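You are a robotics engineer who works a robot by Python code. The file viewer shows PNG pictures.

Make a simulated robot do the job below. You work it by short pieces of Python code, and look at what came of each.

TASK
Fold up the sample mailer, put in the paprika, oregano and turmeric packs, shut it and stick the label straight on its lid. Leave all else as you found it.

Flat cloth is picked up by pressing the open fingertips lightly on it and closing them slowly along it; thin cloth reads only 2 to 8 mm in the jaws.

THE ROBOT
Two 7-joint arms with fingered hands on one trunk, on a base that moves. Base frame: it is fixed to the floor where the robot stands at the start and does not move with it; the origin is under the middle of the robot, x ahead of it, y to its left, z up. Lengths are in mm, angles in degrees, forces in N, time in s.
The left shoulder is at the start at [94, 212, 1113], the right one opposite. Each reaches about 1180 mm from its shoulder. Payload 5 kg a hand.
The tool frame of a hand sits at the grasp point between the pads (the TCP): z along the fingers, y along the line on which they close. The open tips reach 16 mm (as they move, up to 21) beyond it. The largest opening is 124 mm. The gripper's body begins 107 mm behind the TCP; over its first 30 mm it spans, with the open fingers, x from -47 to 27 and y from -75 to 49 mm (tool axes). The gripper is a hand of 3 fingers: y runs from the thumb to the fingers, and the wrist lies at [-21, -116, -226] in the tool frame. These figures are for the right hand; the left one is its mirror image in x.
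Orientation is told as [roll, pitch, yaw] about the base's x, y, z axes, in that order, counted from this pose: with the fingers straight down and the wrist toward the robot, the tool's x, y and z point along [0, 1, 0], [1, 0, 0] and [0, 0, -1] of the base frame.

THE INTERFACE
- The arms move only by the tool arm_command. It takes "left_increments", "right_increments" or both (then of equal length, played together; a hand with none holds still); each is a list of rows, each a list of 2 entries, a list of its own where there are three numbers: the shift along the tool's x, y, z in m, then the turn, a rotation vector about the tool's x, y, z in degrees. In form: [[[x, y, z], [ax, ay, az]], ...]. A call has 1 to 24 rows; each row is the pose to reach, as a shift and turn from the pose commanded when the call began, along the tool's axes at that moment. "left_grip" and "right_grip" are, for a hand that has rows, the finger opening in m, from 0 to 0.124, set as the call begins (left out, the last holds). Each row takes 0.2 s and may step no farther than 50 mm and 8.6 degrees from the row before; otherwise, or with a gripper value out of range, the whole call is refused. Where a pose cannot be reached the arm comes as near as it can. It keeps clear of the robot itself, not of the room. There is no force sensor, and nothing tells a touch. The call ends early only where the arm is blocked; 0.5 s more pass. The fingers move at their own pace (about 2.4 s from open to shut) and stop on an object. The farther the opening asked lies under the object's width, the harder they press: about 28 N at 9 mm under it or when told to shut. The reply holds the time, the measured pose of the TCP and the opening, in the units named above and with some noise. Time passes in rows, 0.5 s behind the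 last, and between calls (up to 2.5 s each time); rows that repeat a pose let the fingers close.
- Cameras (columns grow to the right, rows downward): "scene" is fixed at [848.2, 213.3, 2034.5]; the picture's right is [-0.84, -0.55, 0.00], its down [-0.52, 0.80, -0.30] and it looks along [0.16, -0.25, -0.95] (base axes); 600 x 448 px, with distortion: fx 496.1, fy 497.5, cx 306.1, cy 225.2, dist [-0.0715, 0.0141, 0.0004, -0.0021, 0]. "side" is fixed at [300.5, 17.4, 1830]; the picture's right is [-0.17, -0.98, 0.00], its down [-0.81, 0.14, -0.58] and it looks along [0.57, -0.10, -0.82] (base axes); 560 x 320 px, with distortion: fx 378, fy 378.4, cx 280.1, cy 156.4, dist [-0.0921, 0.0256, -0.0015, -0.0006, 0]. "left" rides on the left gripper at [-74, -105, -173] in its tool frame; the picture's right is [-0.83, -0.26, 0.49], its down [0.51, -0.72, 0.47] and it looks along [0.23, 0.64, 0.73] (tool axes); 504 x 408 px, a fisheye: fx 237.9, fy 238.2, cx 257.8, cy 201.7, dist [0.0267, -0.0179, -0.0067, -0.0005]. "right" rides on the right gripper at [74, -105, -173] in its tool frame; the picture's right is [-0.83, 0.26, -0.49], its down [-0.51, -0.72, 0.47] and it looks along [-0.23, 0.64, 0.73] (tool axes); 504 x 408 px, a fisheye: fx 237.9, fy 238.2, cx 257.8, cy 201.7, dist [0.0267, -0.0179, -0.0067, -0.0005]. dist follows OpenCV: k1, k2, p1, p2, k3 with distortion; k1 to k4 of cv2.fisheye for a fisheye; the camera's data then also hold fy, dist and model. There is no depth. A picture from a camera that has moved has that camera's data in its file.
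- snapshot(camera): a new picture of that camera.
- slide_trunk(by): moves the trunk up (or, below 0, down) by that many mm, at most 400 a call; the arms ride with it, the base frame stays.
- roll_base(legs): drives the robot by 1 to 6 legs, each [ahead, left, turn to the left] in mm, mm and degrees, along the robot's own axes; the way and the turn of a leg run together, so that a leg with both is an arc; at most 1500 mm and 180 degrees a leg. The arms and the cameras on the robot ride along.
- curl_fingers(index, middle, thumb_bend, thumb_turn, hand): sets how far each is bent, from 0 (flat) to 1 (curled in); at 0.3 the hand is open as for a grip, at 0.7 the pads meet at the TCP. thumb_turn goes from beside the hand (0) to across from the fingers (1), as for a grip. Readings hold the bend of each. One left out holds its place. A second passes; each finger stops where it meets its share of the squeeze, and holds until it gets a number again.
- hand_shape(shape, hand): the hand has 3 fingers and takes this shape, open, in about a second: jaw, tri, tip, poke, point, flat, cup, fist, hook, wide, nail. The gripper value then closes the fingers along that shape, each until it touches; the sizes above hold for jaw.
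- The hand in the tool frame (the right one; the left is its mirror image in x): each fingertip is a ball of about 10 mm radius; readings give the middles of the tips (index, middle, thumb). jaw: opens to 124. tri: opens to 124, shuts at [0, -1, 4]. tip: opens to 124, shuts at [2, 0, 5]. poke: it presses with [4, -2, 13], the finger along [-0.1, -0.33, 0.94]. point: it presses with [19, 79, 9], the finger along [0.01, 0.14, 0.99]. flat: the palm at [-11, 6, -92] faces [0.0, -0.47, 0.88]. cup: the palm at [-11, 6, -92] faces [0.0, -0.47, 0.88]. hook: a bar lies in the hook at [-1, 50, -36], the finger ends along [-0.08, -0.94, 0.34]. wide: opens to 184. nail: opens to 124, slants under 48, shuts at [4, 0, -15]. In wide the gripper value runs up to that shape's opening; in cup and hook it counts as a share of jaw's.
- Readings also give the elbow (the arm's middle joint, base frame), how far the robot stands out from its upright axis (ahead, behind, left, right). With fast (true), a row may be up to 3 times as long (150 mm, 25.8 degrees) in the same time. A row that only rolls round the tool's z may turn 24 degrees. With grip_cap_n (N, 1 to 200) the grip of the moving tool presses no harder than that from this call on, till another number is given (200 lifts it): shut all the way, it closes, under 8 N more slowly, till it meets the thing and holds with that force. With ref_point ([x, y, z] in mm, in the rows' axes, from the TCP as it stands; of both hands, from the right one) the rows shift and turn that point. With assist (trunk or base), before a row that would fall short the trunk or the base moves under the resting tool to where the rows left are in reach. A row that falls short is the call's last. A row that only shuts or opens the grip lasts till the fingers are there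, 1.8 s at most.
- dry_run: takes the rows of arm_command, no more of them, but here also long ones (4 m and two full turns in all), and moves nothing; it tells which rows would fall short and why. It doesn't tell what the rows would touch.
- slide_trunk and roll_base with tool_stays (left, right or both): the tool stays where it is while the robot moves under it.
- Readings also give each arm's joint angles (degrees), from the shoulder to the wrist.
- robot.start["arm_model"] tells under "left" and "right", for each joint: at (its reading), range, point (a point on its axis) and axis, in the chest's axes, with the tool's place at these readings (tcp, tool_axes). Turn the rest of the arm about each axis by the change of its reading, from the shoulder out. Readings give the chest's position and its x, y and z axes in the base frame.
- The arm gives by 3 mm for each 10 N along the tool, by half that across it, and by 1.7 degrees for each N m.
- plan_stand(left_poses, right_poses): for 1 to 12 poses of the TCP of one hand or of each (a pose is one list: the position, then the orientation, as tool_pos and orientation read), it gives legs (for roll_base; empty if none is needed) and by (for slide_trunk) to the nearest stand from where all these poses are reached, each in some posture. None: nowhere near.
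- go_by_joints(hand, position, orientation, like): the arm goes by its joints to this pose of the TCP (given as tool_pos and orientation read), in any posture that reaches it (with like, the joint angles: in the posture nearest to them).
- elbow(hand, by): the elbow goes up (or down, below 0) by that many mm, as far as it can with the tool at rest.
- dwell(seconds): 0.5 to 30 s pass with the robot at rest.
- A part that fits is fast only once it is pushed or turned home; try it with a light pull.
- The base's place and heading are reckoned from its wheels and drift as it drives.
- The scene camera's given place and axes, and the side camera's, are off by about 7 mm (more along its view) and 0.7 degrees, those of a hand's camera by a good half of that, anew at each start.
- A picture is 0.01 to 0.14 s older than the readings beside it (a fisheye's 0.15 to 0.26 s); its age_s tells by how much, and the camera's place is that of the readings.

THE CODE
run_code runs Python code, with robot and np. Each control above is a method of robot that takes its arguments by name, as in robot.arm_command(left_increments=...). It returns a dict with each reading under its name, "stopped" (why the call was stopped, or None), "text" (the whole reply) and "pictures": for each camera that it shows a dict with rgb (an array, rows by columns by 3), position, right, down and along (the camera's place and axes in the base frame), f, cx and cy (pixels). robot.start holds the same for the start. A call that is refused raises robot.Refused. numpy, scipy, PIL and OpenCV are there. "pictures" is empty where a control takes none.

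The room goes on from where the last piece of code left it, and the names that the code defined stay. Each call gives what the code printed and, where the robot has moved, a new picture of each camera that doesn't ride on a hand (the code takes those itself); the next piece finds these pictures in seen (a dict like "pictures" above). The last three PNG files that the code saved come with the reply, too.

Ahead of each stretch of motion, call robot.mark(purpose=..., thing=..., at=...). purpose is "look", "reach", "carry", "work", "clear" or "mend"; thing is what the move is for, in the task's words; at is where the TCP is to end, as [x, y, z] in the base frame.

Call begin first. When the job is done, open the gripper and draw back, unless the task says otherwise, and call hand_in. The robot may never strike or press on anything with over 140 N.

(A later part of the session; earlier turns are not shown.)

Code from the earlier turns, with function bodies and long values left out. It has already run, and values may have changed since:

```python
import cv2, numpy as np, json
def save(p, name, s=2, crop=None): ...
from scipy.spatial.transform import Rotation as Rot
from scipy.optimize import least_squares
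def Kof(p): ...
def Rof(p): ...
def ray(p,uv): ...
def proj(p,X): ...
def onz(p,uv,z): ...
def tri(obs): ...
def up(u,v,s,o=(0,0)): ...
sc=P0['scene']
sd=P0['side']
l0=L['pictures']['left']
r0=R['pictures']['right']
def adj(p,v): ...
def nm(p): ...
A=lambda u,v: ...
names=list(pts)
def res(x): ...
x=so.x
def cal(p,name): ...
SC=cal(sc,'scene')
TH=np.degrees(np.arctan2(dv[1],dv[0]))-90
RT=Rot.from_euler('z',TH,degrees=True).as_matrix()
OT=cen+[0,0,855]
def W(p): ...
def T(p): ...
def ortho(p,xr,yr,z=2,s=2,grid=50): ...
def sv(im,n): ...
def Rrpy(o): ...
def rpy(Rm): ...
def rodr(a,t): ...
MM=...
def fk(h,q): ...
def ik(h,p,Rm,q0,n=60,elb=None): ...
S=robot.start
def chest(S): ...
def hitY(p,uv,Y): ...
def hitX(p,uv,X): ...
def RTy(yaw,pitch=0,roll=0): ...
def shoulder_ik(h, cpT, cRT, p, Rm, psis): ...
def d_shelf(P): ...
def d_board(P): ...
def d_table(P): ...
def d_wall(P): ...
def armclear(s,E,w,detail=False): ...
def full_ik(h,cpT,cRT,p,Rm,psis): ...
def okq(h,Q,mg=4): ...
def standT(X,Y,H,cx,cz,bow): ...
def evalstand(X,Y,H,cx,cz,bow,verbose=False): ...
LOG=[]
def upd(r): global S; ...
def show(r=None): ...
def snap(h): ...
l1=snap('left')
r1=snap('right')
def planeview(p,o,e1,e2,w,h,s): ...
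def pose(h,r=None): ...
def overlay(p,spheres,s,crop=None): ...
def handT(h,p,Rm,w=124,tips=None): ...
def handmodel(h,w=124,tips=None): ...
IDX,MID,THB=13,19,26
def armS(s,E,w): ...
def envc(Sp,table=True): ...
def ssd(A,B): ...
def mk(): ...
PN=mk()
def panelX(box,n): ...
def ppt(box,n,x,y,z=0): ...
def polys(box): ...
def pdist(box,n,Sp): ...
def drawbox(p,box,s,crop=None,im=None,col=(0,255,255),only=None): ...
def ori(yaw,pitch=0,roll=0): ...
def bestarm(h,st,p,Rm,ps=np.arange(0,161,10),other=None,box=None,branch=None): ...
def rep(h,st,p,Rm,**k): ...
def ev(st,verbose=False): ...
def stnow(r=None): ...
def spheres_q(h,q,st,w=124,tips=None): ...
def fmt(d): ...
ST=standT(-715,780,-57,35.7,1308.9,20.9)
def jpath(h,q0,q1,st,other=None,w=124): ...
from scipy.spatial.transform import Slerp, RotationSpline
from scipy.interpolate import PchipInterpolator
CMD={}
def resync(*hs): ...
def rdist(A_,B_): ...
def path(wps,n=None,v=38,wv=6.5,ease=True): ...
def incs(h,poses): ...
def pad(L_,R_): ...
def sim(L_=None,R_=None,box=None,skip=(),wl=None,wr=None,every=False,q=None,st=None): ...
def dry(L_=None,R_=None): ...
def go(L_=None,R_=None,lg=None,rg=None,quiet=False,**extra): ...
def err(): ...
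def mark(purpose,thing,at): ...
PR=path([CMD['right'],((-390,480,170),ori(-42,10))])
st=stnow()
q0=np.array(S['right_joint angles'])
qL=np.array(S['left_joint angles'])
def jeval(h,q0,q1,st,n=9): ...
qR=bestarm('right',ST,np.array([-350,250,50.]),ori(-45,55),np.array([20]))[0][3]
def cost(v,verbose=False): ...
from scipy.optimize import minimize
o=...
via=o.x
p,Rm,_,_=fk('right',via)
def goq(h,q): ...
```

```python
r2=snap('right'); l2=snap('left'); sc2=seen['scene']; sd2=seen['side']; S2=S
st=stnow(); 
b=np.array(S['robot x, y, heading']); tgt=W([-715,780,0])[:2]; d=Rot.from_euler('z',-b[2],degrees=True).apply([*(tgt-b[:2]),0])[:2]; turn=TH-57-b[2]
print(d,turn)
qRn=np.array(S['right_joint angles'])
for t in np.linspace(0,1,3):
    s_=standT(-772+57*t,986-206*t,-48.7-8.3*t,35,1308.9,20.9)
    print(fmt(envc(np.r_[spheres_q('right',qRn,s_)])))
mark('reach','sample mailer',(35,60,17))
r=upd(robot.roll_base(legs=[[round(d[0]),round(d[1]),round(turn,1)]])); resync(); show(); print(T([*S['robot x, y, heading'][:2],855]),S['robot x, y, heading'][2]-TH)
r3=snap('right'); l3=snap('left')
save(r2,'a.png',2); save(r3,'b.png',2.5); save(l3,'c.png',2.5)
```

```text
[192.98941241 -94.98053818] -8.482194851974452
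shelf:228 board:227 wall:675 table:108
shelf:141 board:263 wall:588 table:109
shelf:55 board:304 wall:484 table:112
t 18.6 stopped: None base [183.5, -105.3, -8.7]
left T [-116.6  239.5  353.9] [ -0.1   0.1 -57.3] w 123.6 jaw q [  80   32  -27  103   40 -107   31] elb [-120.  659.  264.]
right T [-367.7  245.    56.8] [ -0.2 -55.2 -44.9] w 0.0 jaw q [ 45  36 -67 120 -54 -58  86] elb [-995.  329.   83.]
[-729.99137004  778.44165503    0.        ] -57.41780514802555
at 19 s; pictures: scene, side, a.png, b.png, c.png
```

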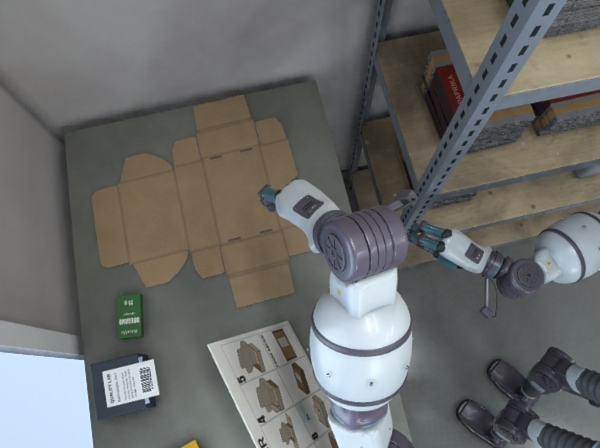

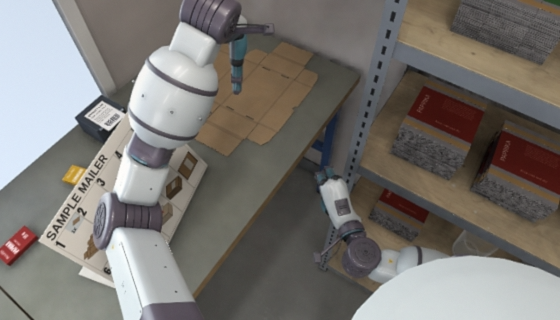

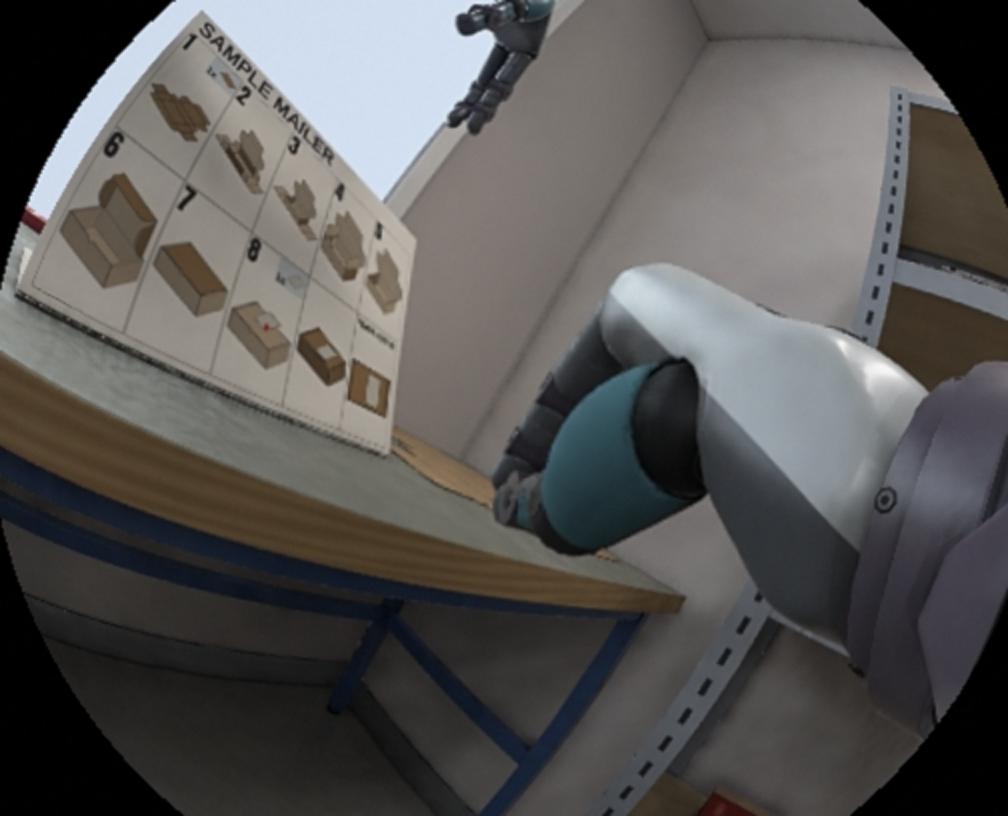

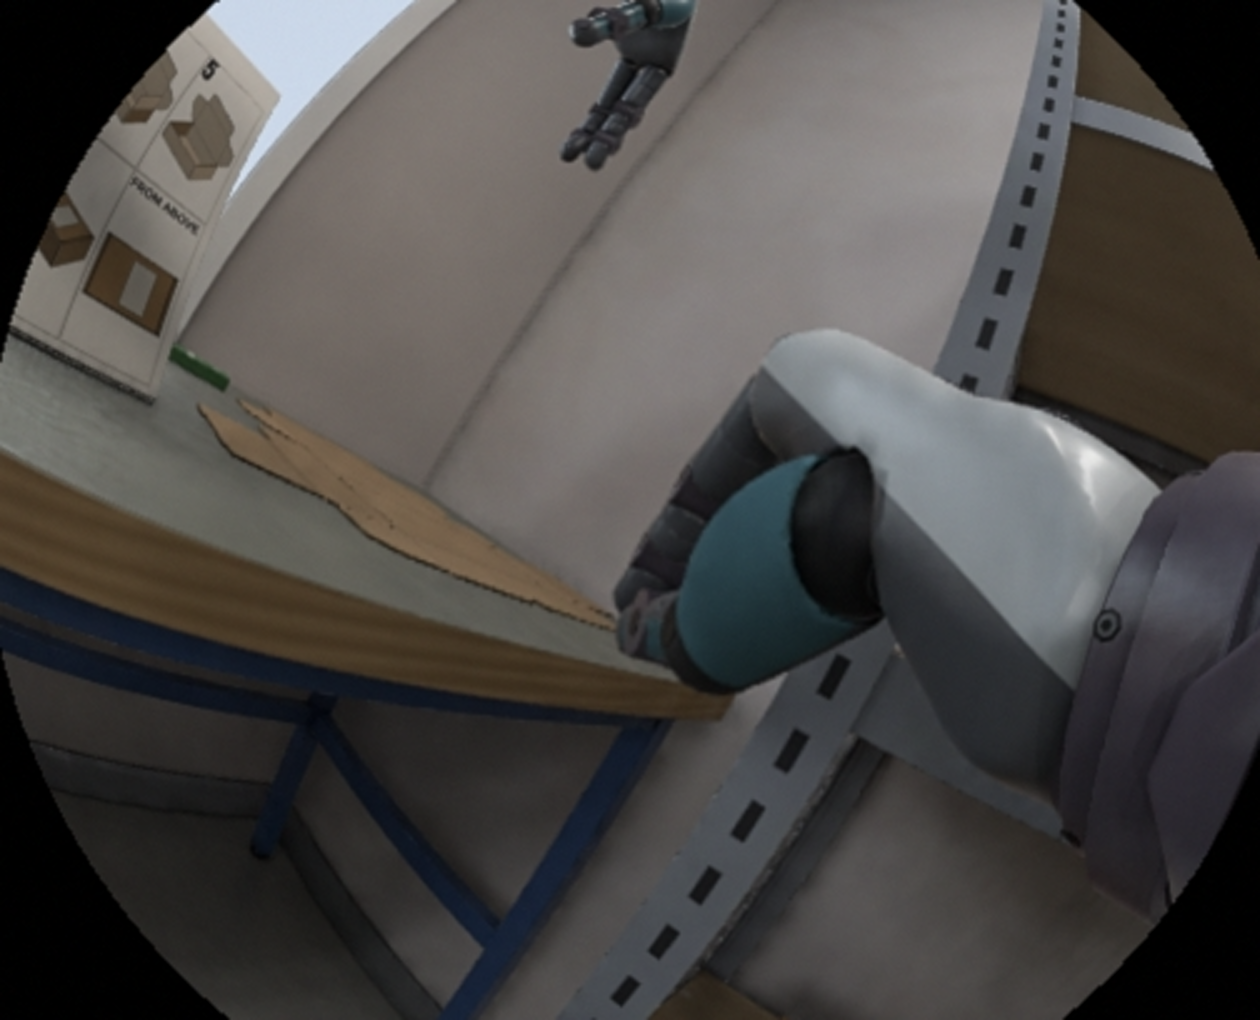

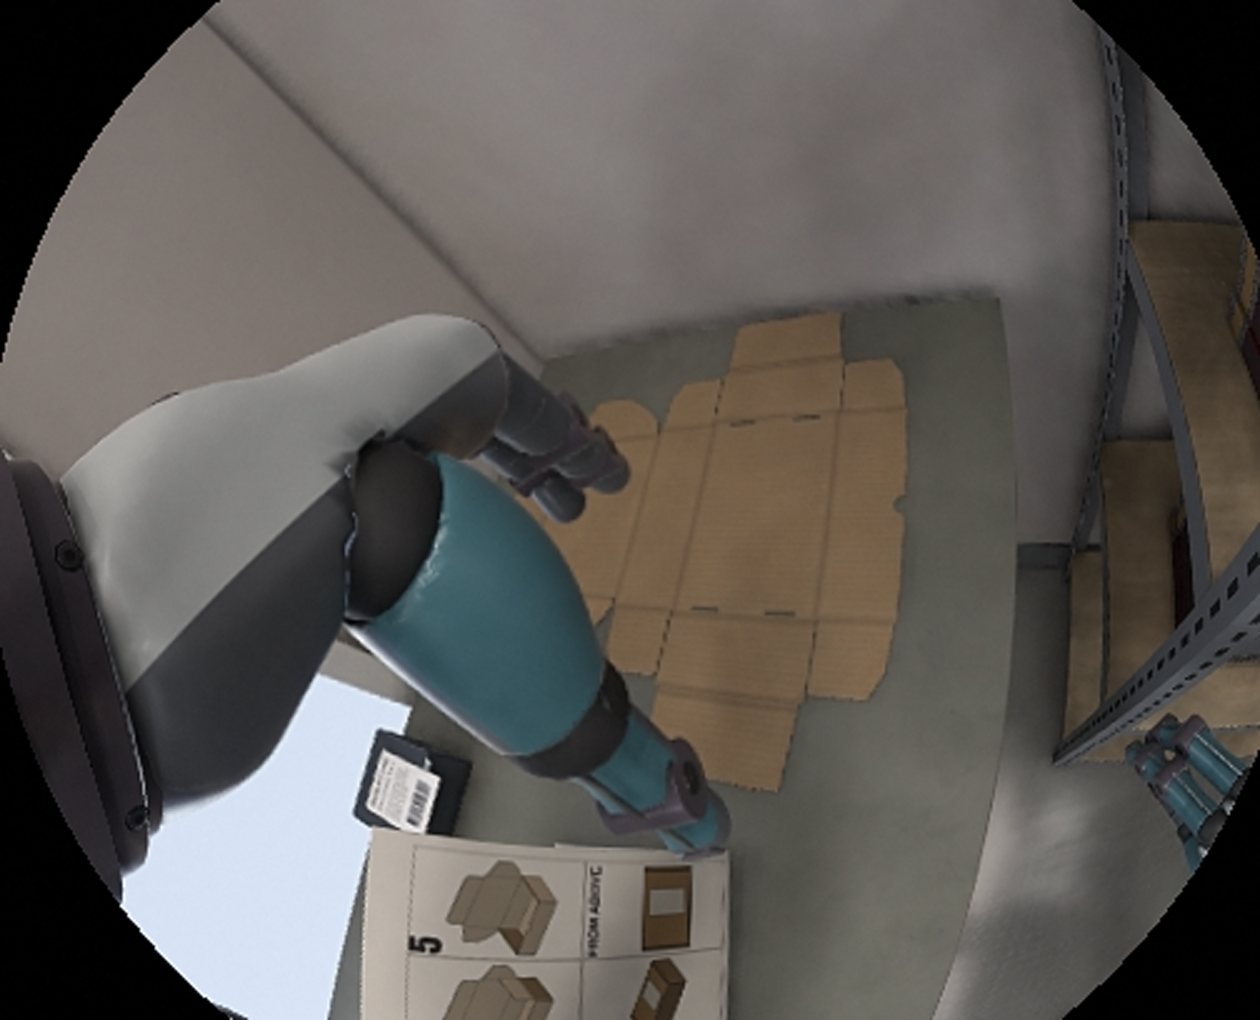

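```python
sc3=seen['scene']; sd3=seen['side']; S3=S
sv(np.hstack([ortho(cal(l3,'left'),(-220,200),(-330,330),s=2)]),'a.png')
a=ortho(cal(l1,'left'),(-220,400),(-330,330),s=1); b=ortho(cal(r1,'right'),(-220,400),(-330,330),s=1)
c=ortho(cal(l0,'left'),(-220,400),(-330,330),s=1); d=ortho(cal(r0,'right'),(-220,400),(-330,330),s=1)
sv(np.vstack([np.hstack([a,b]),np.hstack([c,d])]),'b.png')
HL=handT('left',*pose('left'),tips=S['left_fingertips']); HR=handT('right',*pose('right'),tips=S['right_fingertips'])
tp=[IDX,MID,THB]
a=overlay(cal(r3,'right'),HL[tp],7,(205,0,305,80)); b=overlay(cal(l3,'left'),HR[tp],7,(404,270,504,350))
c=overlay(cal(sd3,'side'),HL[tp+[6]],7,(190,20,290,100)); d=overlay(cal(sc3,'scene'),HR[tp+[6]],7,(400,205,500,285))
sv(np.vstack([np.hstack([a,b]),np.hstack([c,d])]),'c.png')
```

```text
at 19 s; pictures: a.png, b.png, c.png
```

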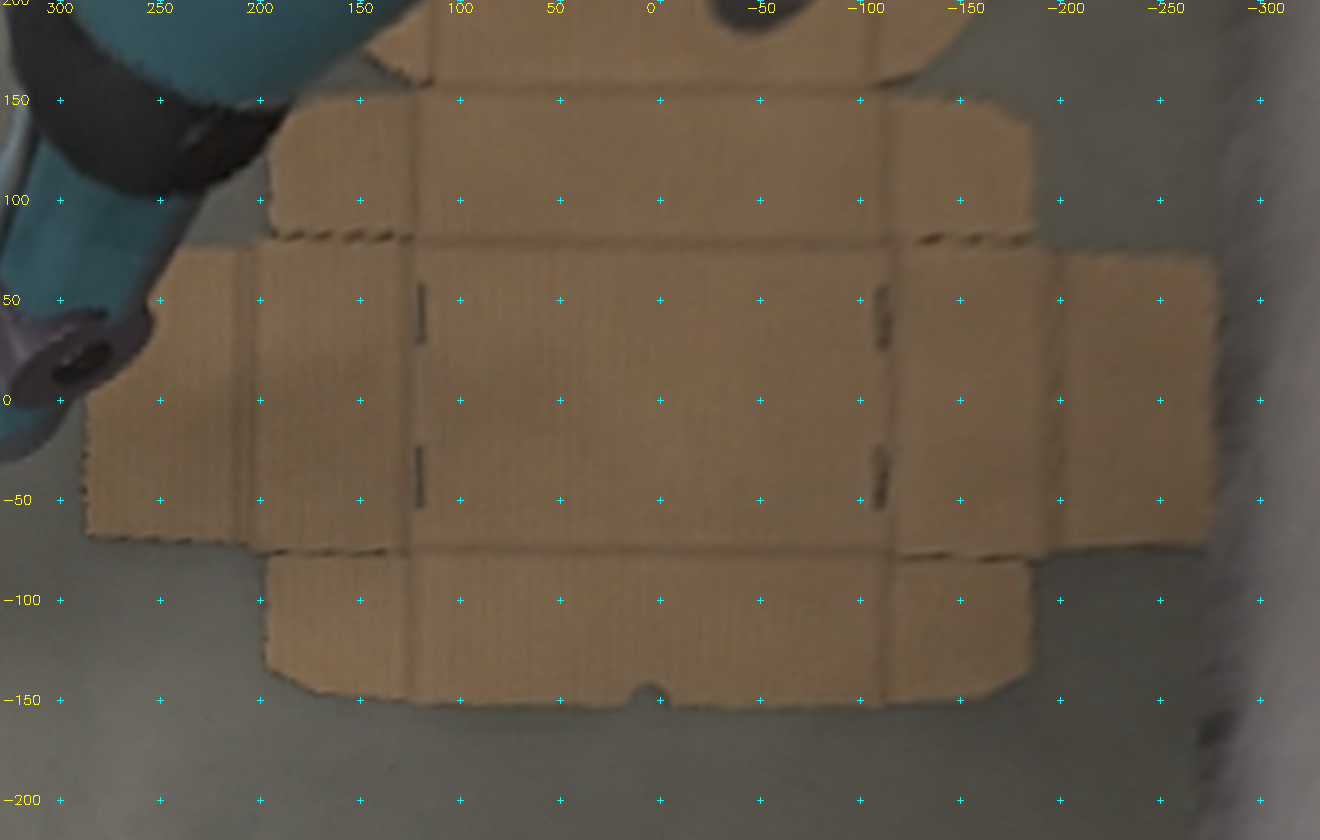

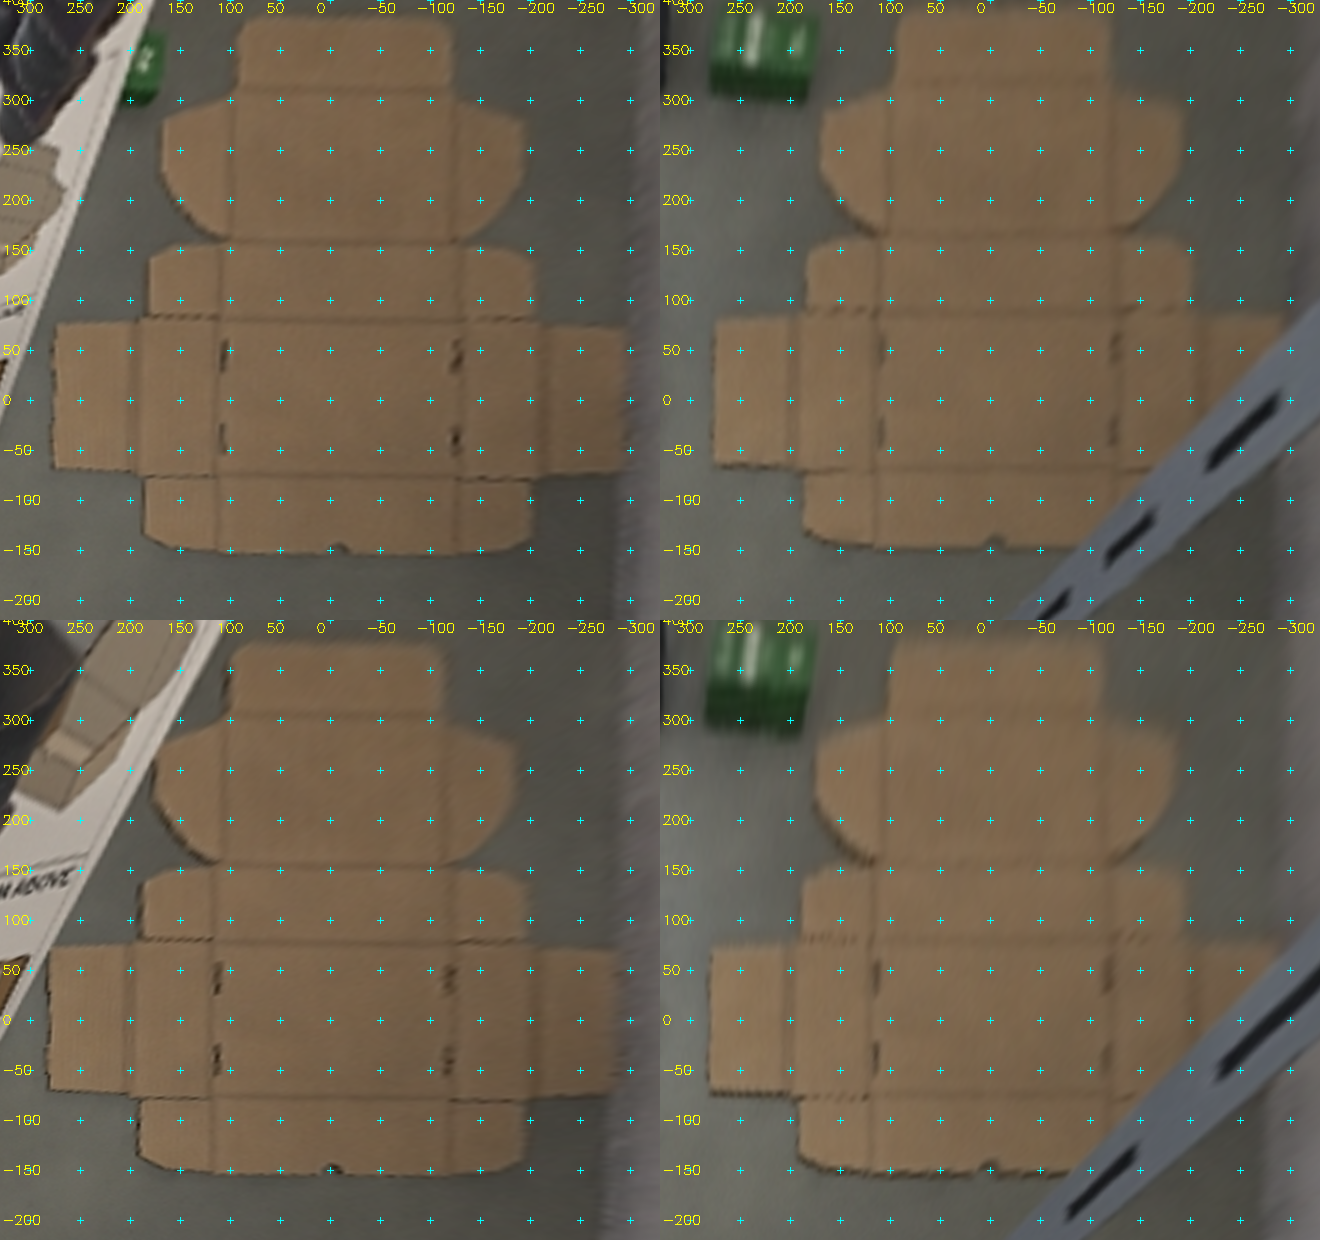

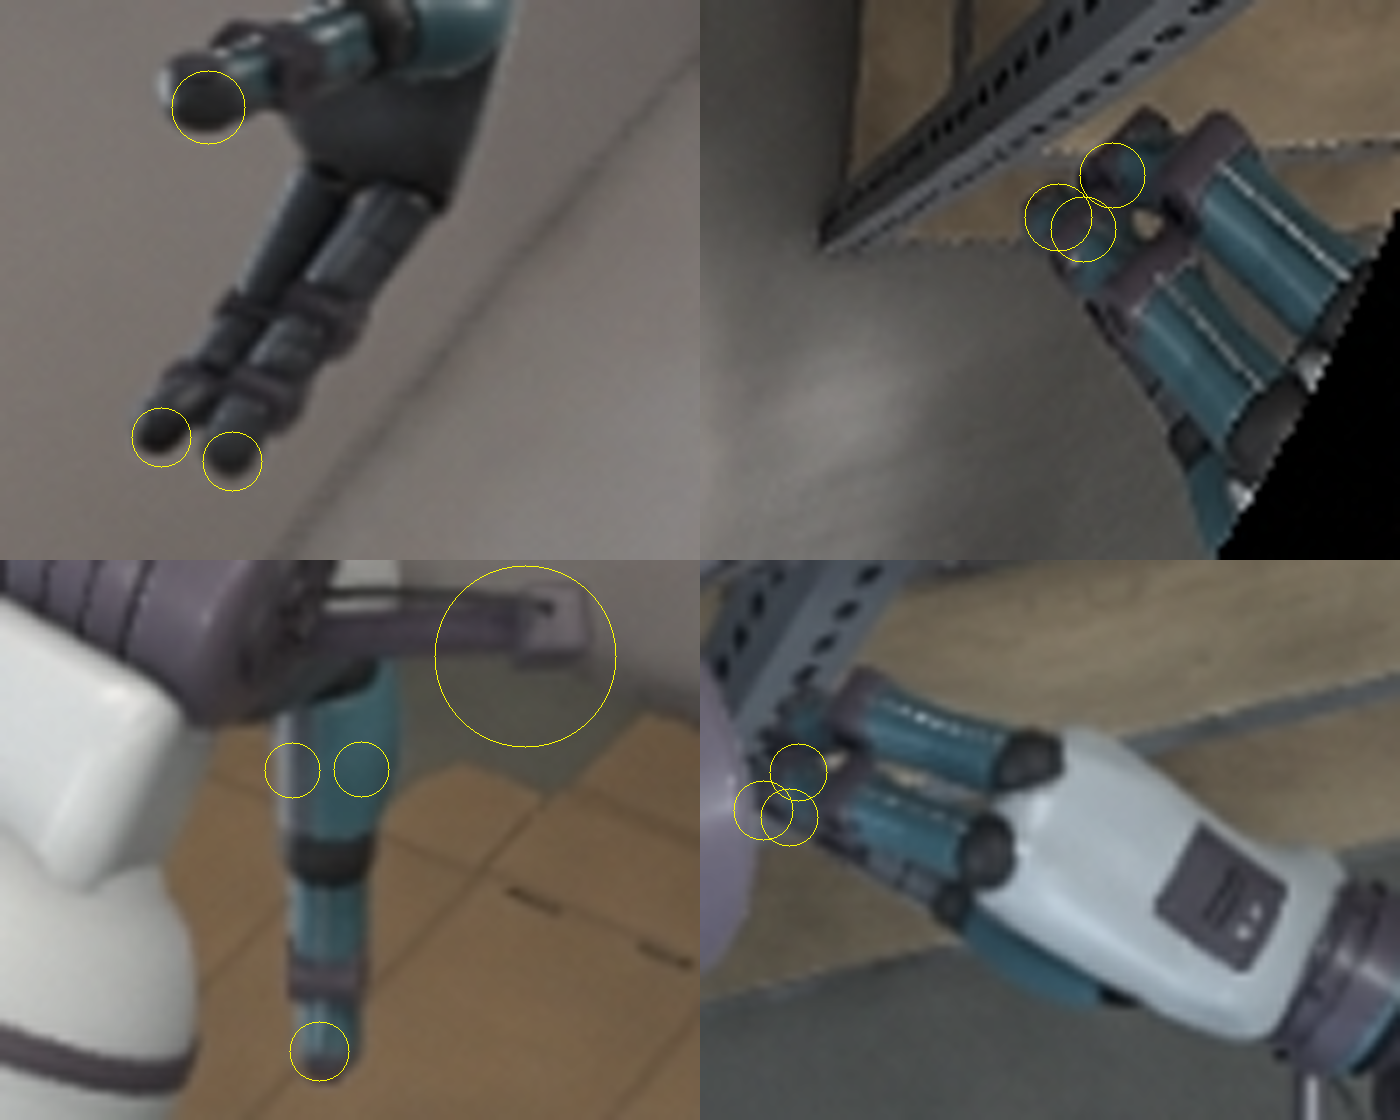

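```python
def patch(p,c,z=2,half=34,s=1.):
    g=np.arange(-half,half+.01,1/s); XX,YY=np.meshgrid(g,g,indexing='ij')
    uv=proj(p,W(np.c_[c[0]+XX.ravel(),c[1]+YY.ravel(),np.full(XX.size,z)])).astype(np.float32).reshape(*XX.shape,2)
    im=cv2.remap(p['rgb'].astype(np.float32),uv[...,0],uv[...,1],cv2.INTER_CUBIC)
    return im
def feat(im): return cv2.GaussianBlur(im[...,0]-0.6*im[...,2],(0,0),1.5)
LM=[(70,280),(-70,280),(70,-280),(-70,-280),(-142,180),(-142,-180),(142,180),(142,-180),(-150,0),(40,115),(-40,115),(40,-115),(-40,-115),(272,176),(272,-176),(368,98),(368,-98),(300,110),(300,-110),(154,120),(154,-120),(-78,195),(78,195),(-78,-195),(78,-195)]
def match(p,c,ref=None):
    a=feat(patch(ref or SC,c,half=22)); b=feat(patch(p,c,half=44))
    m=cv2.matchTemplate(b,a,cv2.TM_CCOEFF_NORMED); i,j=np.unravel_index(m.argmax(),m.shape)
    if not(0<i<m.shape[0]-1 and 0<j<m.shape[1]-1): return None
    di=(m[i-1,j]-m[i+1,j])/(2*(m[i-1,j]-2*m[i,j]+m[i+1,j])); dj=(m[i,j-1]-m[i,j+1])/(2*(m[i,j-1]-2*m[i,j]+m[i,j+1]))
    return np.array([c[0]+i+di-22,c[1]+j+dj-22,2]),m[i,j]
VIEWS={'sc':(sc,'scene',0),'sd':(sd,'side',0),'l0':(l0,'left',0),'r0':(r0,'right',0),'l1':(l1,'left',0),'r1':(r1,'right',0),'l2':(l2,'left',0),'l3':(l3,'left',1),'r2':(r2,'right',0),'r3':(r3,'right',1)}
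OBS=[]
for v,(p,cn,ep) in VIEWS.items():
    if v in('r2','r3'): continue
    pc=cal(p,cn); n=0
    for k,c in enumerate(LM):
        o=match(pc,c)
        if o and o[1]>(0.9 if abs(c[1])!=115 else 0.7): OBS.append((v,k,proj(pc,W(o[0]))[0])); n+=1
    print(v,n,end='; ')
X0=[W([*c,2]) for c in LM]; nflat=len(LM)
extra={'tab_fr':[('sc',up(1152,46,4.5,(60,70))),('sd',up(1081,218,3)),('l0',up(1048,55,2.5)),('r0',up(611,229,2)),('r1',up(694,369,2.5)),('l3',up(1000,297,2.5)),('r2',up(684,596,2))],
'board_top':[('sc',up(686,323,5,(70,280))),('sd',up(415,288,3)),('l0',up(396,210,2.5)),('r1',up(229,28,2.5)),('r2',up(417,238,2)),('r3',up(280,97,2.5))],
'board_bot':[('sc',up(1089,205,5,(70,280))),('sd',up(624,496,3)),('l0',up(795,410,2.5)),('r0',up(194,108,2)),('r1',up(235,266,2.5)),('r2',up(388,452,2)),('r3',up(154,398,2.5))],
'post_foot':[('sc',up(945,695,2.5)),('sd',up(970,810,3)),('r0',up(311,545,2)),('r1',up(381,690,2.5)),('l3',up(1057,764,2.5))]}
for n,o in extra.items():
    X0.append(x[25:].reshape(-1,3)[names.index(n)])
    for v,uv in o: OBS.append((v,len(X0)-1,uv))
OBS+=[('r3',0,up(197,404,2.5)),('r3',1,up(229,451,2.5))]
def tipW(r,h,i): return np.array(r[h+'_tool_pos'])+Rrpy(r[h+'_orientation'])@np.array(r[h+'_fingertips'][i])
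FIX=[('r3',tipW(S3,'left',0),up(233,452,7,(205,0)),1),('r3',tipW(S3,'left',1),up(163,428,7,(205,0)),1),('r3',tipW(S3,'left',2),up(203,93,7,(205,0)),1),
('sd',tipW(S3,'left',2),up(325,492,7,(190,20)),1),('l3',tipW(S3,'right',0),up(358,212,7,(404,270)),1),
('sc',tipW(robot.start,'right',0),up(335,362,7,(450,140)),0),('sc',tipW(robot.start,'right',2),up(752,580,7,(450,140)),0),('sd',tipW(LOG[0],'right',2),up(297,738,7,(410,95)),0),('sd',tipW(LOG[0],'left',2),up(880,735,7,(10,80)),0)]
CN=['scene','side','left','right']
def drift(X,d,c=np.array([183,-105,0])): return (X-c)@Rot.from_euler('z',d[2],degrees=True).as_matrix().T+c+[d[0],d[1],0]
def driftcam(p,d):
    q=dict(p); Rz=Rot.from_euler('z',d[2],degrees=True).as_matrix(); q['position']=drift(p['position'],d)
    for k in('right','down','along'): q[k]=Rz@p[k]
    return q
VN=list(VIEWS)
def res2(y):
    r=[]; C={}
    for i in range(4): r+=list(y[6*i:6*i+6]/(np.array([5,5,7,.5,.5,.5]) if i<2 else np.array([3,3,3,.3,.3,.3])))
    d=y[24:27]; r+=list(d/[8,8,.7]); zt=y[27]; pv=y[28:28+6*len(VN)].reshape(-1,6); r+=list((pv/[.5,.5,.7,.06,.06,.06]).ravel()); X=y[28+6*len(VN):].reshape(-1,3)
    for j,(v,(p,cn,ep)) in enumerate(VIEWS.items()):
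        i=CN.index(cn); C[v]=adj(p,y[6*i:6*i+6]+(pv[j] if i>1 else 0))
        if ep: C[v]=driftcam(C[v],d)
    for v in VN:
        o=[a for a in OBS if a[0]==v]
        r+=list(((proj(C[v],X[[a[1] for a in o]])-np.array([a[2] for a in o]))/np.array([0.35 if a[1]<nflat else 0.7 for a in o])[:,None]).ravel()) if o else []
    for v,Xf,uv,ep in FIX: r+=list((proj(C[v],drift(Xf,d) if ep else Xf)[0]-uv)/0.8)
    r+=list((X[:nflat,2]-zt-2.5)/0.3); r.append(X[nflat,2]-zt); r.append(X[-1,2]/5)
    return np.array(r)
y0=np.r_[x[:24],0,0,0,855,np.zeros(6*len(VN)),np.array(X0).ravel()]
so=least_squares(res2,y0,loss='soft_l1',max_nfev=40); y=so.x
print(); print(y[:24].reshape(4,6).round(2),y[24:28].round(2),so.cost,len(so.fun)); print(y[28:28+6*len(VN)].reshape(-1,6).round(2))
XB=y[28+6*len(VN):].reshape(-1,3)
print(np.c_[np.array(LM),T(XB[:nflat])].round(1)); print(T(XB[nflat:]).round(1)); print(so.fun[-nflat-2-18:-nflat-2].round(1))
```

```text
sc 25; sd 25; l0 22; r0 21; l1 24; r1 20; l2 24; l3 19; 
[[ 1.59 -3.13  2.89  0.03  0.67  0.1 ]
 [ 1.36 -3.12  8.51  0.71  0.14 -0.37]
 [-0.96  3.39  5.56  0.23 -0.35  0.11]
 [ 5.49  0.47 -6.16  0.46  0.25 -0.29]] [ 3.7800e+00 -4.5300e+00 -2.0000e-02  8.5185e+02] 71.0735128401367 546
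[[ 0.    0.    0.    0.   -0.    0.  ]
 [-0.    0.    0.    0.   -0.   -0.  ]
 [-0.13 -0.03 -0.24 -0.06  0.02 -0.  ]
 [ 0.04 -0.26 -0.18 -0.09 -0.01 -0.06]
 [ 0.17  0.66  0.38  0.19 -0.04 -0.07]
 [-0.2   0.13 -0.12  0.07  0.09  0.02]
 [-0.11 -0.12  0.23  0.02  0.03  0.04]
 [ 0.05 -0.21 -0.19 -0.03 -0.02  0.02]
 [ 0.21  0.26  0.06  0.05 -0.05  0.02]
 [ 0.02 -0.11  0.08 -0.02  0.   -0.01]]
[[  70.   280.    72.8  277.9   -0.7]
 [ -70.   280.   -67.   281.1   -0.6]
 [  70.  -280.    66.8 -280.7   -0.6]
 [ -70.  -280.   -72.3 -279.4   -0.6]
 [-142.   180.  -140.2  181.4   -0.6]
 [-142.  -180.  -144.1 -178.6   -0.7]
 [ 142.   180.   144.9  178.1   -0.6]
 [ 142.  -180.   141.  -182.    -0.6]
 [-150.     0.  -150.     0.9   -0.6]
 [  40.   115.    41.5  114.3   -0.6]
 [ -40.   115.   -39.1  115.4   -0.7]
 [  40.  -115.    39.1 -116.2   -0.7]
 [ -40.  -115.   -41.7 -115.2   -0.7]
 [ 272.   176.   275.1  172.2   -0.7]
 [ 272.  -176.   272.1 -180.    -0.6]
 [ 368.    98.   370.6   92.6   -0.6]
 [ 368.   -98.   369.  -103.2   -0.6]
 [ 300.   110.   302.6  106.6   -0.7]
 [ 300.  -110.   299.4 -115.1   -0.7]
 [ 154.   120.   156.2  116.9   -0.7]
 [ 154.  -120.   153.5 -122.1   -0.7]
 [ -78.   195.   -76.   195.5   -0.7]
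 [  78.   195.    80.5  194.1   -0.7]
 [ -78.  -195.   -80.3 -194.4   -0.7]
 [  78.  -195.    76.  -196.8   -0.7]]
[[-275.4 -270.5   -3.5]
 [ 111.5  376.4  261.5]
 [ -36.5  342.2    2.5]
 [-430.4  165.3 -858.5]]
[-0.3 -0.3 -0.4 -0.3  0.2  1.3  1.2 -2.1  0.6  0.2  0.9  1.8 -0.1  0.5
 -1.  -0.   0.9 -0.9]
at 19 s; pictures: none, as the robot has not moved
```

```python
CAL={k:y[6*i:6*i+6].copy() for i,k in enumerate(CN)}
OT_real=W([0,-0.4,0]); OT_real[2]=852; TH_real=TH-0.65; RT_real=Rot.from_euler('z',TH_real,degrees=True).as_matrix()
def setframe(ot,th):
    global OT,TH,RT
    OT=np.array(ot,float); TH=th; RT=Rot.from_euler('z',TH,degrees=True).as_matrix()
setframe(OT_real-[y[24],y[25],0],TH_real)
def cal(p,name):
    q=adj(p,CAL[name])
    if name in('scene','side'):
        M=RT@RT_real.T; q['position']=OT+M@(q['position']-OT_real)
        for k in('right','down','along'): q[k]=M@q[k]
    return q
resync(); SC=cal(sc,'scene'); SD=cal(sd,'side')
box=dict(c=(0,0))
def cams4():
    return {n:cal(snap(n),n) for n in CN}
sv(drawbox(cal(l3,'left'),box,3,(150,90,450,380)),'a.png')
sv(ortho(cal(sd2,'side'),(-450,450),(-320,980),z=0,s=1,grid=50),'b.png')
st=stnow()
for yaw in(-50,-60,-75):
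    rep('left',st,(35,60,17),ori(yaw)); rep('left',st,(-115,170,17),ori(yaw))
rep('left',st,*CMD['left'])
for p,o in(((-290,200,-10),ori(-45,70)),((-260,200,50),ori(-45,55)),((-190,200,60),ori(-45,40)),((-190,200,60),ori(-60,50))):
    rep('right',st,p,o)
```

```text
left [35 60 17] 0:102t 10:101t 20:95b 30:89b 40:84b 50:81b 60:80b 70:80b 80:82b 90:86b 100:91b 110:97b 120:104b 130:113b 140:122b [ 115   18 -143   48  102  -26   45]
left [-115  170   17] 0:42t 10:19t 20:-3t 30:-3t 40:24t 50:27b 60:19b 70:20b 80:28b 90:45b 100:76b 110:113b 120:146b 130:169b [ 124   31 -139   90   53  -39   95]
left [35 60 17] 0:96b 10:89b 20:82b 30:76b 40:72b 50:70b 60:68b 70:69b 80:70b 90:74b 100:78b 110:84b 120:91b 130:99b 140:108b [ 114   19 -142   46  118  -23   21]
left [-115  170   17] 0:36t 10:14t 20:-6t 30:-2t 40:26t 50:23b 60:15b 70:15b 80:24b 90:40b 100:71b 110:107b 120:135b 130:156b [ 124   32 -139   90   53  -31   85]
left [35 60 17] 0:79b 10:72b 20:66b 30:62b 40:58b 50:56b 60:55b 70:55b 80:56b 90:59b 100:63b 110:68b 120:74b 130:81b 140:88b [ 112   19 -142   41  149  -25  -21]
left [-115  170   17] 0:29t 10:9t 20:-6t 30:3t 40:31t 50:20b 60:12b 70:12b 80:20b 90:36b 100:67b 110:97b 120:119b 130:138b [ 124   34 -139   87   63  -21   62]
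left [-120.  233.  357.] 40:52b 50:42b 60:45b 70:74b 80:119b 90:173b 100:231b 110:290b 120:301s 130:297s [ 154   43 -134  103   86  -50   59]
right [-290  200  -10] 0:172s 10:165s 20:154s 30:135s 40:111s 50:65s 60:23s 70:-14s 80:-45s 90:-68s 100:-82s 110:-88s 120:-85s [  20    0  -26   94 -136  -20  133]
right [-260  200   50] 0:170s 10:163s 20:144s 30:121s 40:78s 50:29s 60:-15s 70:-52s 80:-81s 90:-97s 100:-97s 110:-97s 120:-97s 130:-90s [ 24  -2 -28 105 -46 -23  43]
right [-190  200   60] 0:157s 10:146s 20:126s 30:100s 40:52s 50:8s 60:-31s 70:-63s 80:-87s 90:-97s 100:-97s 110:-97s 120:-92s 130:-71s [ 34  -8 -30 100 -28 -43  26]
right [-190  200   60] 0:117t 10:118t 20:120t 30:121s 40:74s 50:32s 60:-5s 70:-34s 80:-56s 90:-68s 100:-72s 110:-67s 120:-52s 130:-29s [ 48   5 -57  94 -53 -65  73]
at 19 s; pictures: a.png, b.png
```

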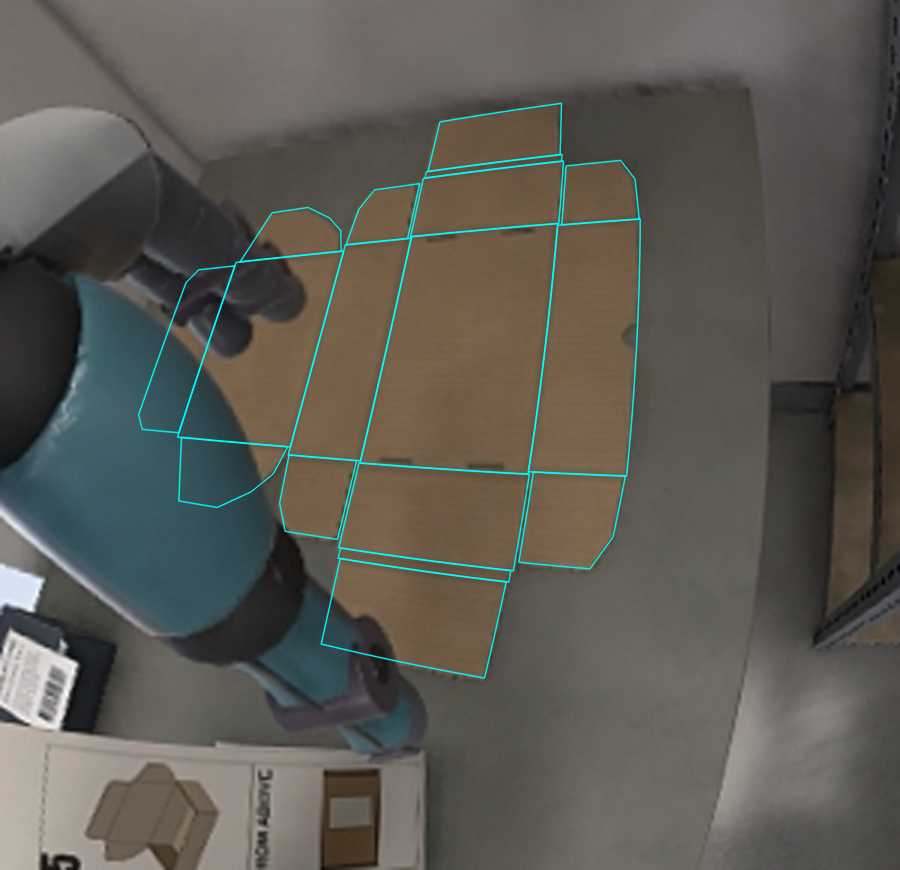

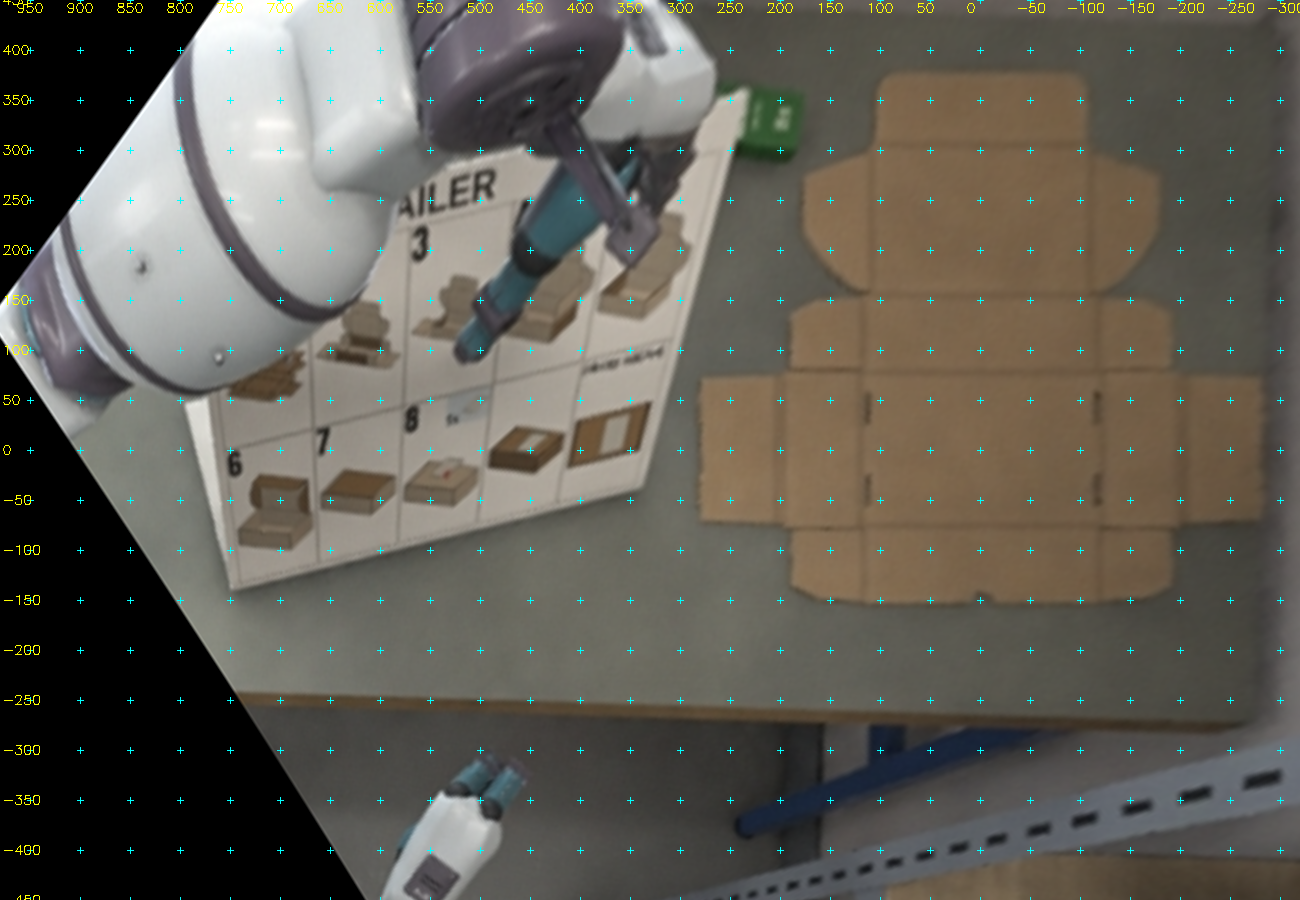

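```python
def tedge(Y): return -264.6+0.0275*Y
mark('reach','sample mailer',(35,60,15))
r=upd(robot.elbow(hand='left',by=220)); show()
resync('left')
PL=path([CMD['left'],((10,85,130),ori(-62)),((35,60,26),ori(-63))])
sim(PL,None,box,wl=60); dry(PL)
go(PL,None,lg=55)
```

```text
t 21.0 stopped: None base [183.6, -105.3, -8.7]
left T [-120.3  231.1  356.6] [ -0.1   0.1 -56.7] w 123.6 jaw q [115  52 -80 103  67 -79  52] elb [-63. 758. 484.]
right T [-370.9  234.4   58.1] [ -0.2 -55.1 -44.3] w 0.0 jaw q [ 44  36 -67 120 -54 -58  86] elb [-1002.   311.    84.]
14 rows | l.lim:38@0 l.board:71@13 l.table:11@13 l.base:8@13 l.B:10@13 l.SL:21@13
  q {'left': [95, 27, -83, 46, 70, -44, 18], 'right': [44, 36, -67, 120, -54, -58, 86]}
  dry: every row is in reach
t 24.2 stopped: None base [183.6, -105.3, -8.7]
left T [35.5 59.8 26.4] [  0.2  -0.1 -62.8] w 55.3 jaw q [ 95  28 -84  47  69 -44  19] elb [-142.  584.  335.]
right T [-370.9  233.2   59.4] [ -0.1 -55.1 -44.4] w 0.0 jaw q [ 45  36 -67 120 -54 -58  86] elb [-1001.   313.    84.]
  left meas-cmd [ 0.5 -0.2  0.4] [ 0.  -0.2  0.2] tips [[-8, 37, 4], [14, 38, 5], [0, -37, 3]]
  right meas-cmd [ 0.5 -2.1 -0.4] [ 0.1  0.  -0. ] tips [[4, 9, 4], [-16, 3, 3], [-2, -4, 2]]
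at 24 s; pictures: scene, side
```

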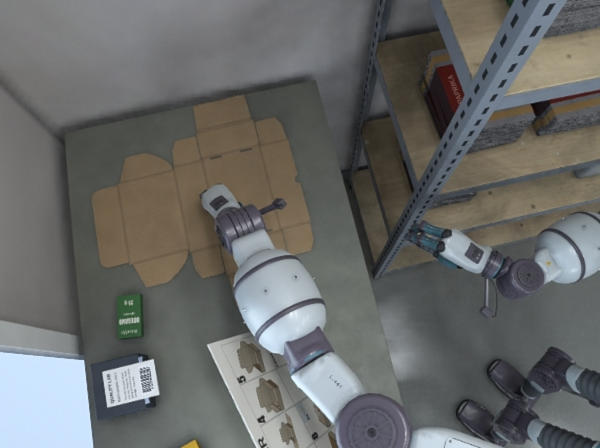

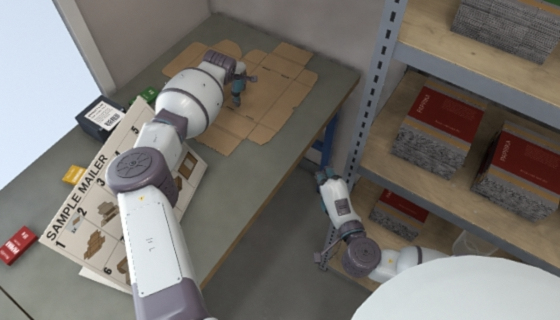

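```python
l4=snap('left'); r4=snap('right'); S4=S
def hs(h): return handT(h,*pose(h),tips=S[h+'_fingertips'])
sv(drawbox(cal(l4,'left'),box,2.5),'a.png')
sv(overlay(cal(r4,'right'),hs('left')[tp],6,(100,120,280,270)),'b.png')
sv(ortho(cal(l4,'left'),(-170,100),(-200,200),z=2.5,s=3),'c.png')
p,Rm=CMD['left']
go([(p+(0,0,-5),Rm),(p+(0,0,-9),Rm),(p+(0,0,-12),Rm)])
```

```text
t 25.0 stopped: None base [183.6, -105.3, -8.7]
left T [35.4 60.6 16.6] [  0.2  -0.2 -62.8] w 55.5 jaw q [ 94  27 -84  46  69 -43  18] elb [-142.  582.  332.]
right T [-371.1  233.9   58.7] [ -0.1 -55.2 -44.3] w 0.0 jaw q [ 45  36 -67 120 -54 -58  86] elb [-1001.   313.    84.]
  left meas-cmd [0.4 0.6 2.6] [-0.1 -0.3  0.2] tips [[-8, 37, 4], [14, 38, 5], [0, -37, 3]]
  right meas-cmd [ 0.2 -1.4 -1.1] [ 0.  -0.   0.1] tips [[4, 9, 4], [-16, 3, 3], [-2, -4, 2]]
at 25 s; pictures: scene, side, a.png, b.png, c.png
```

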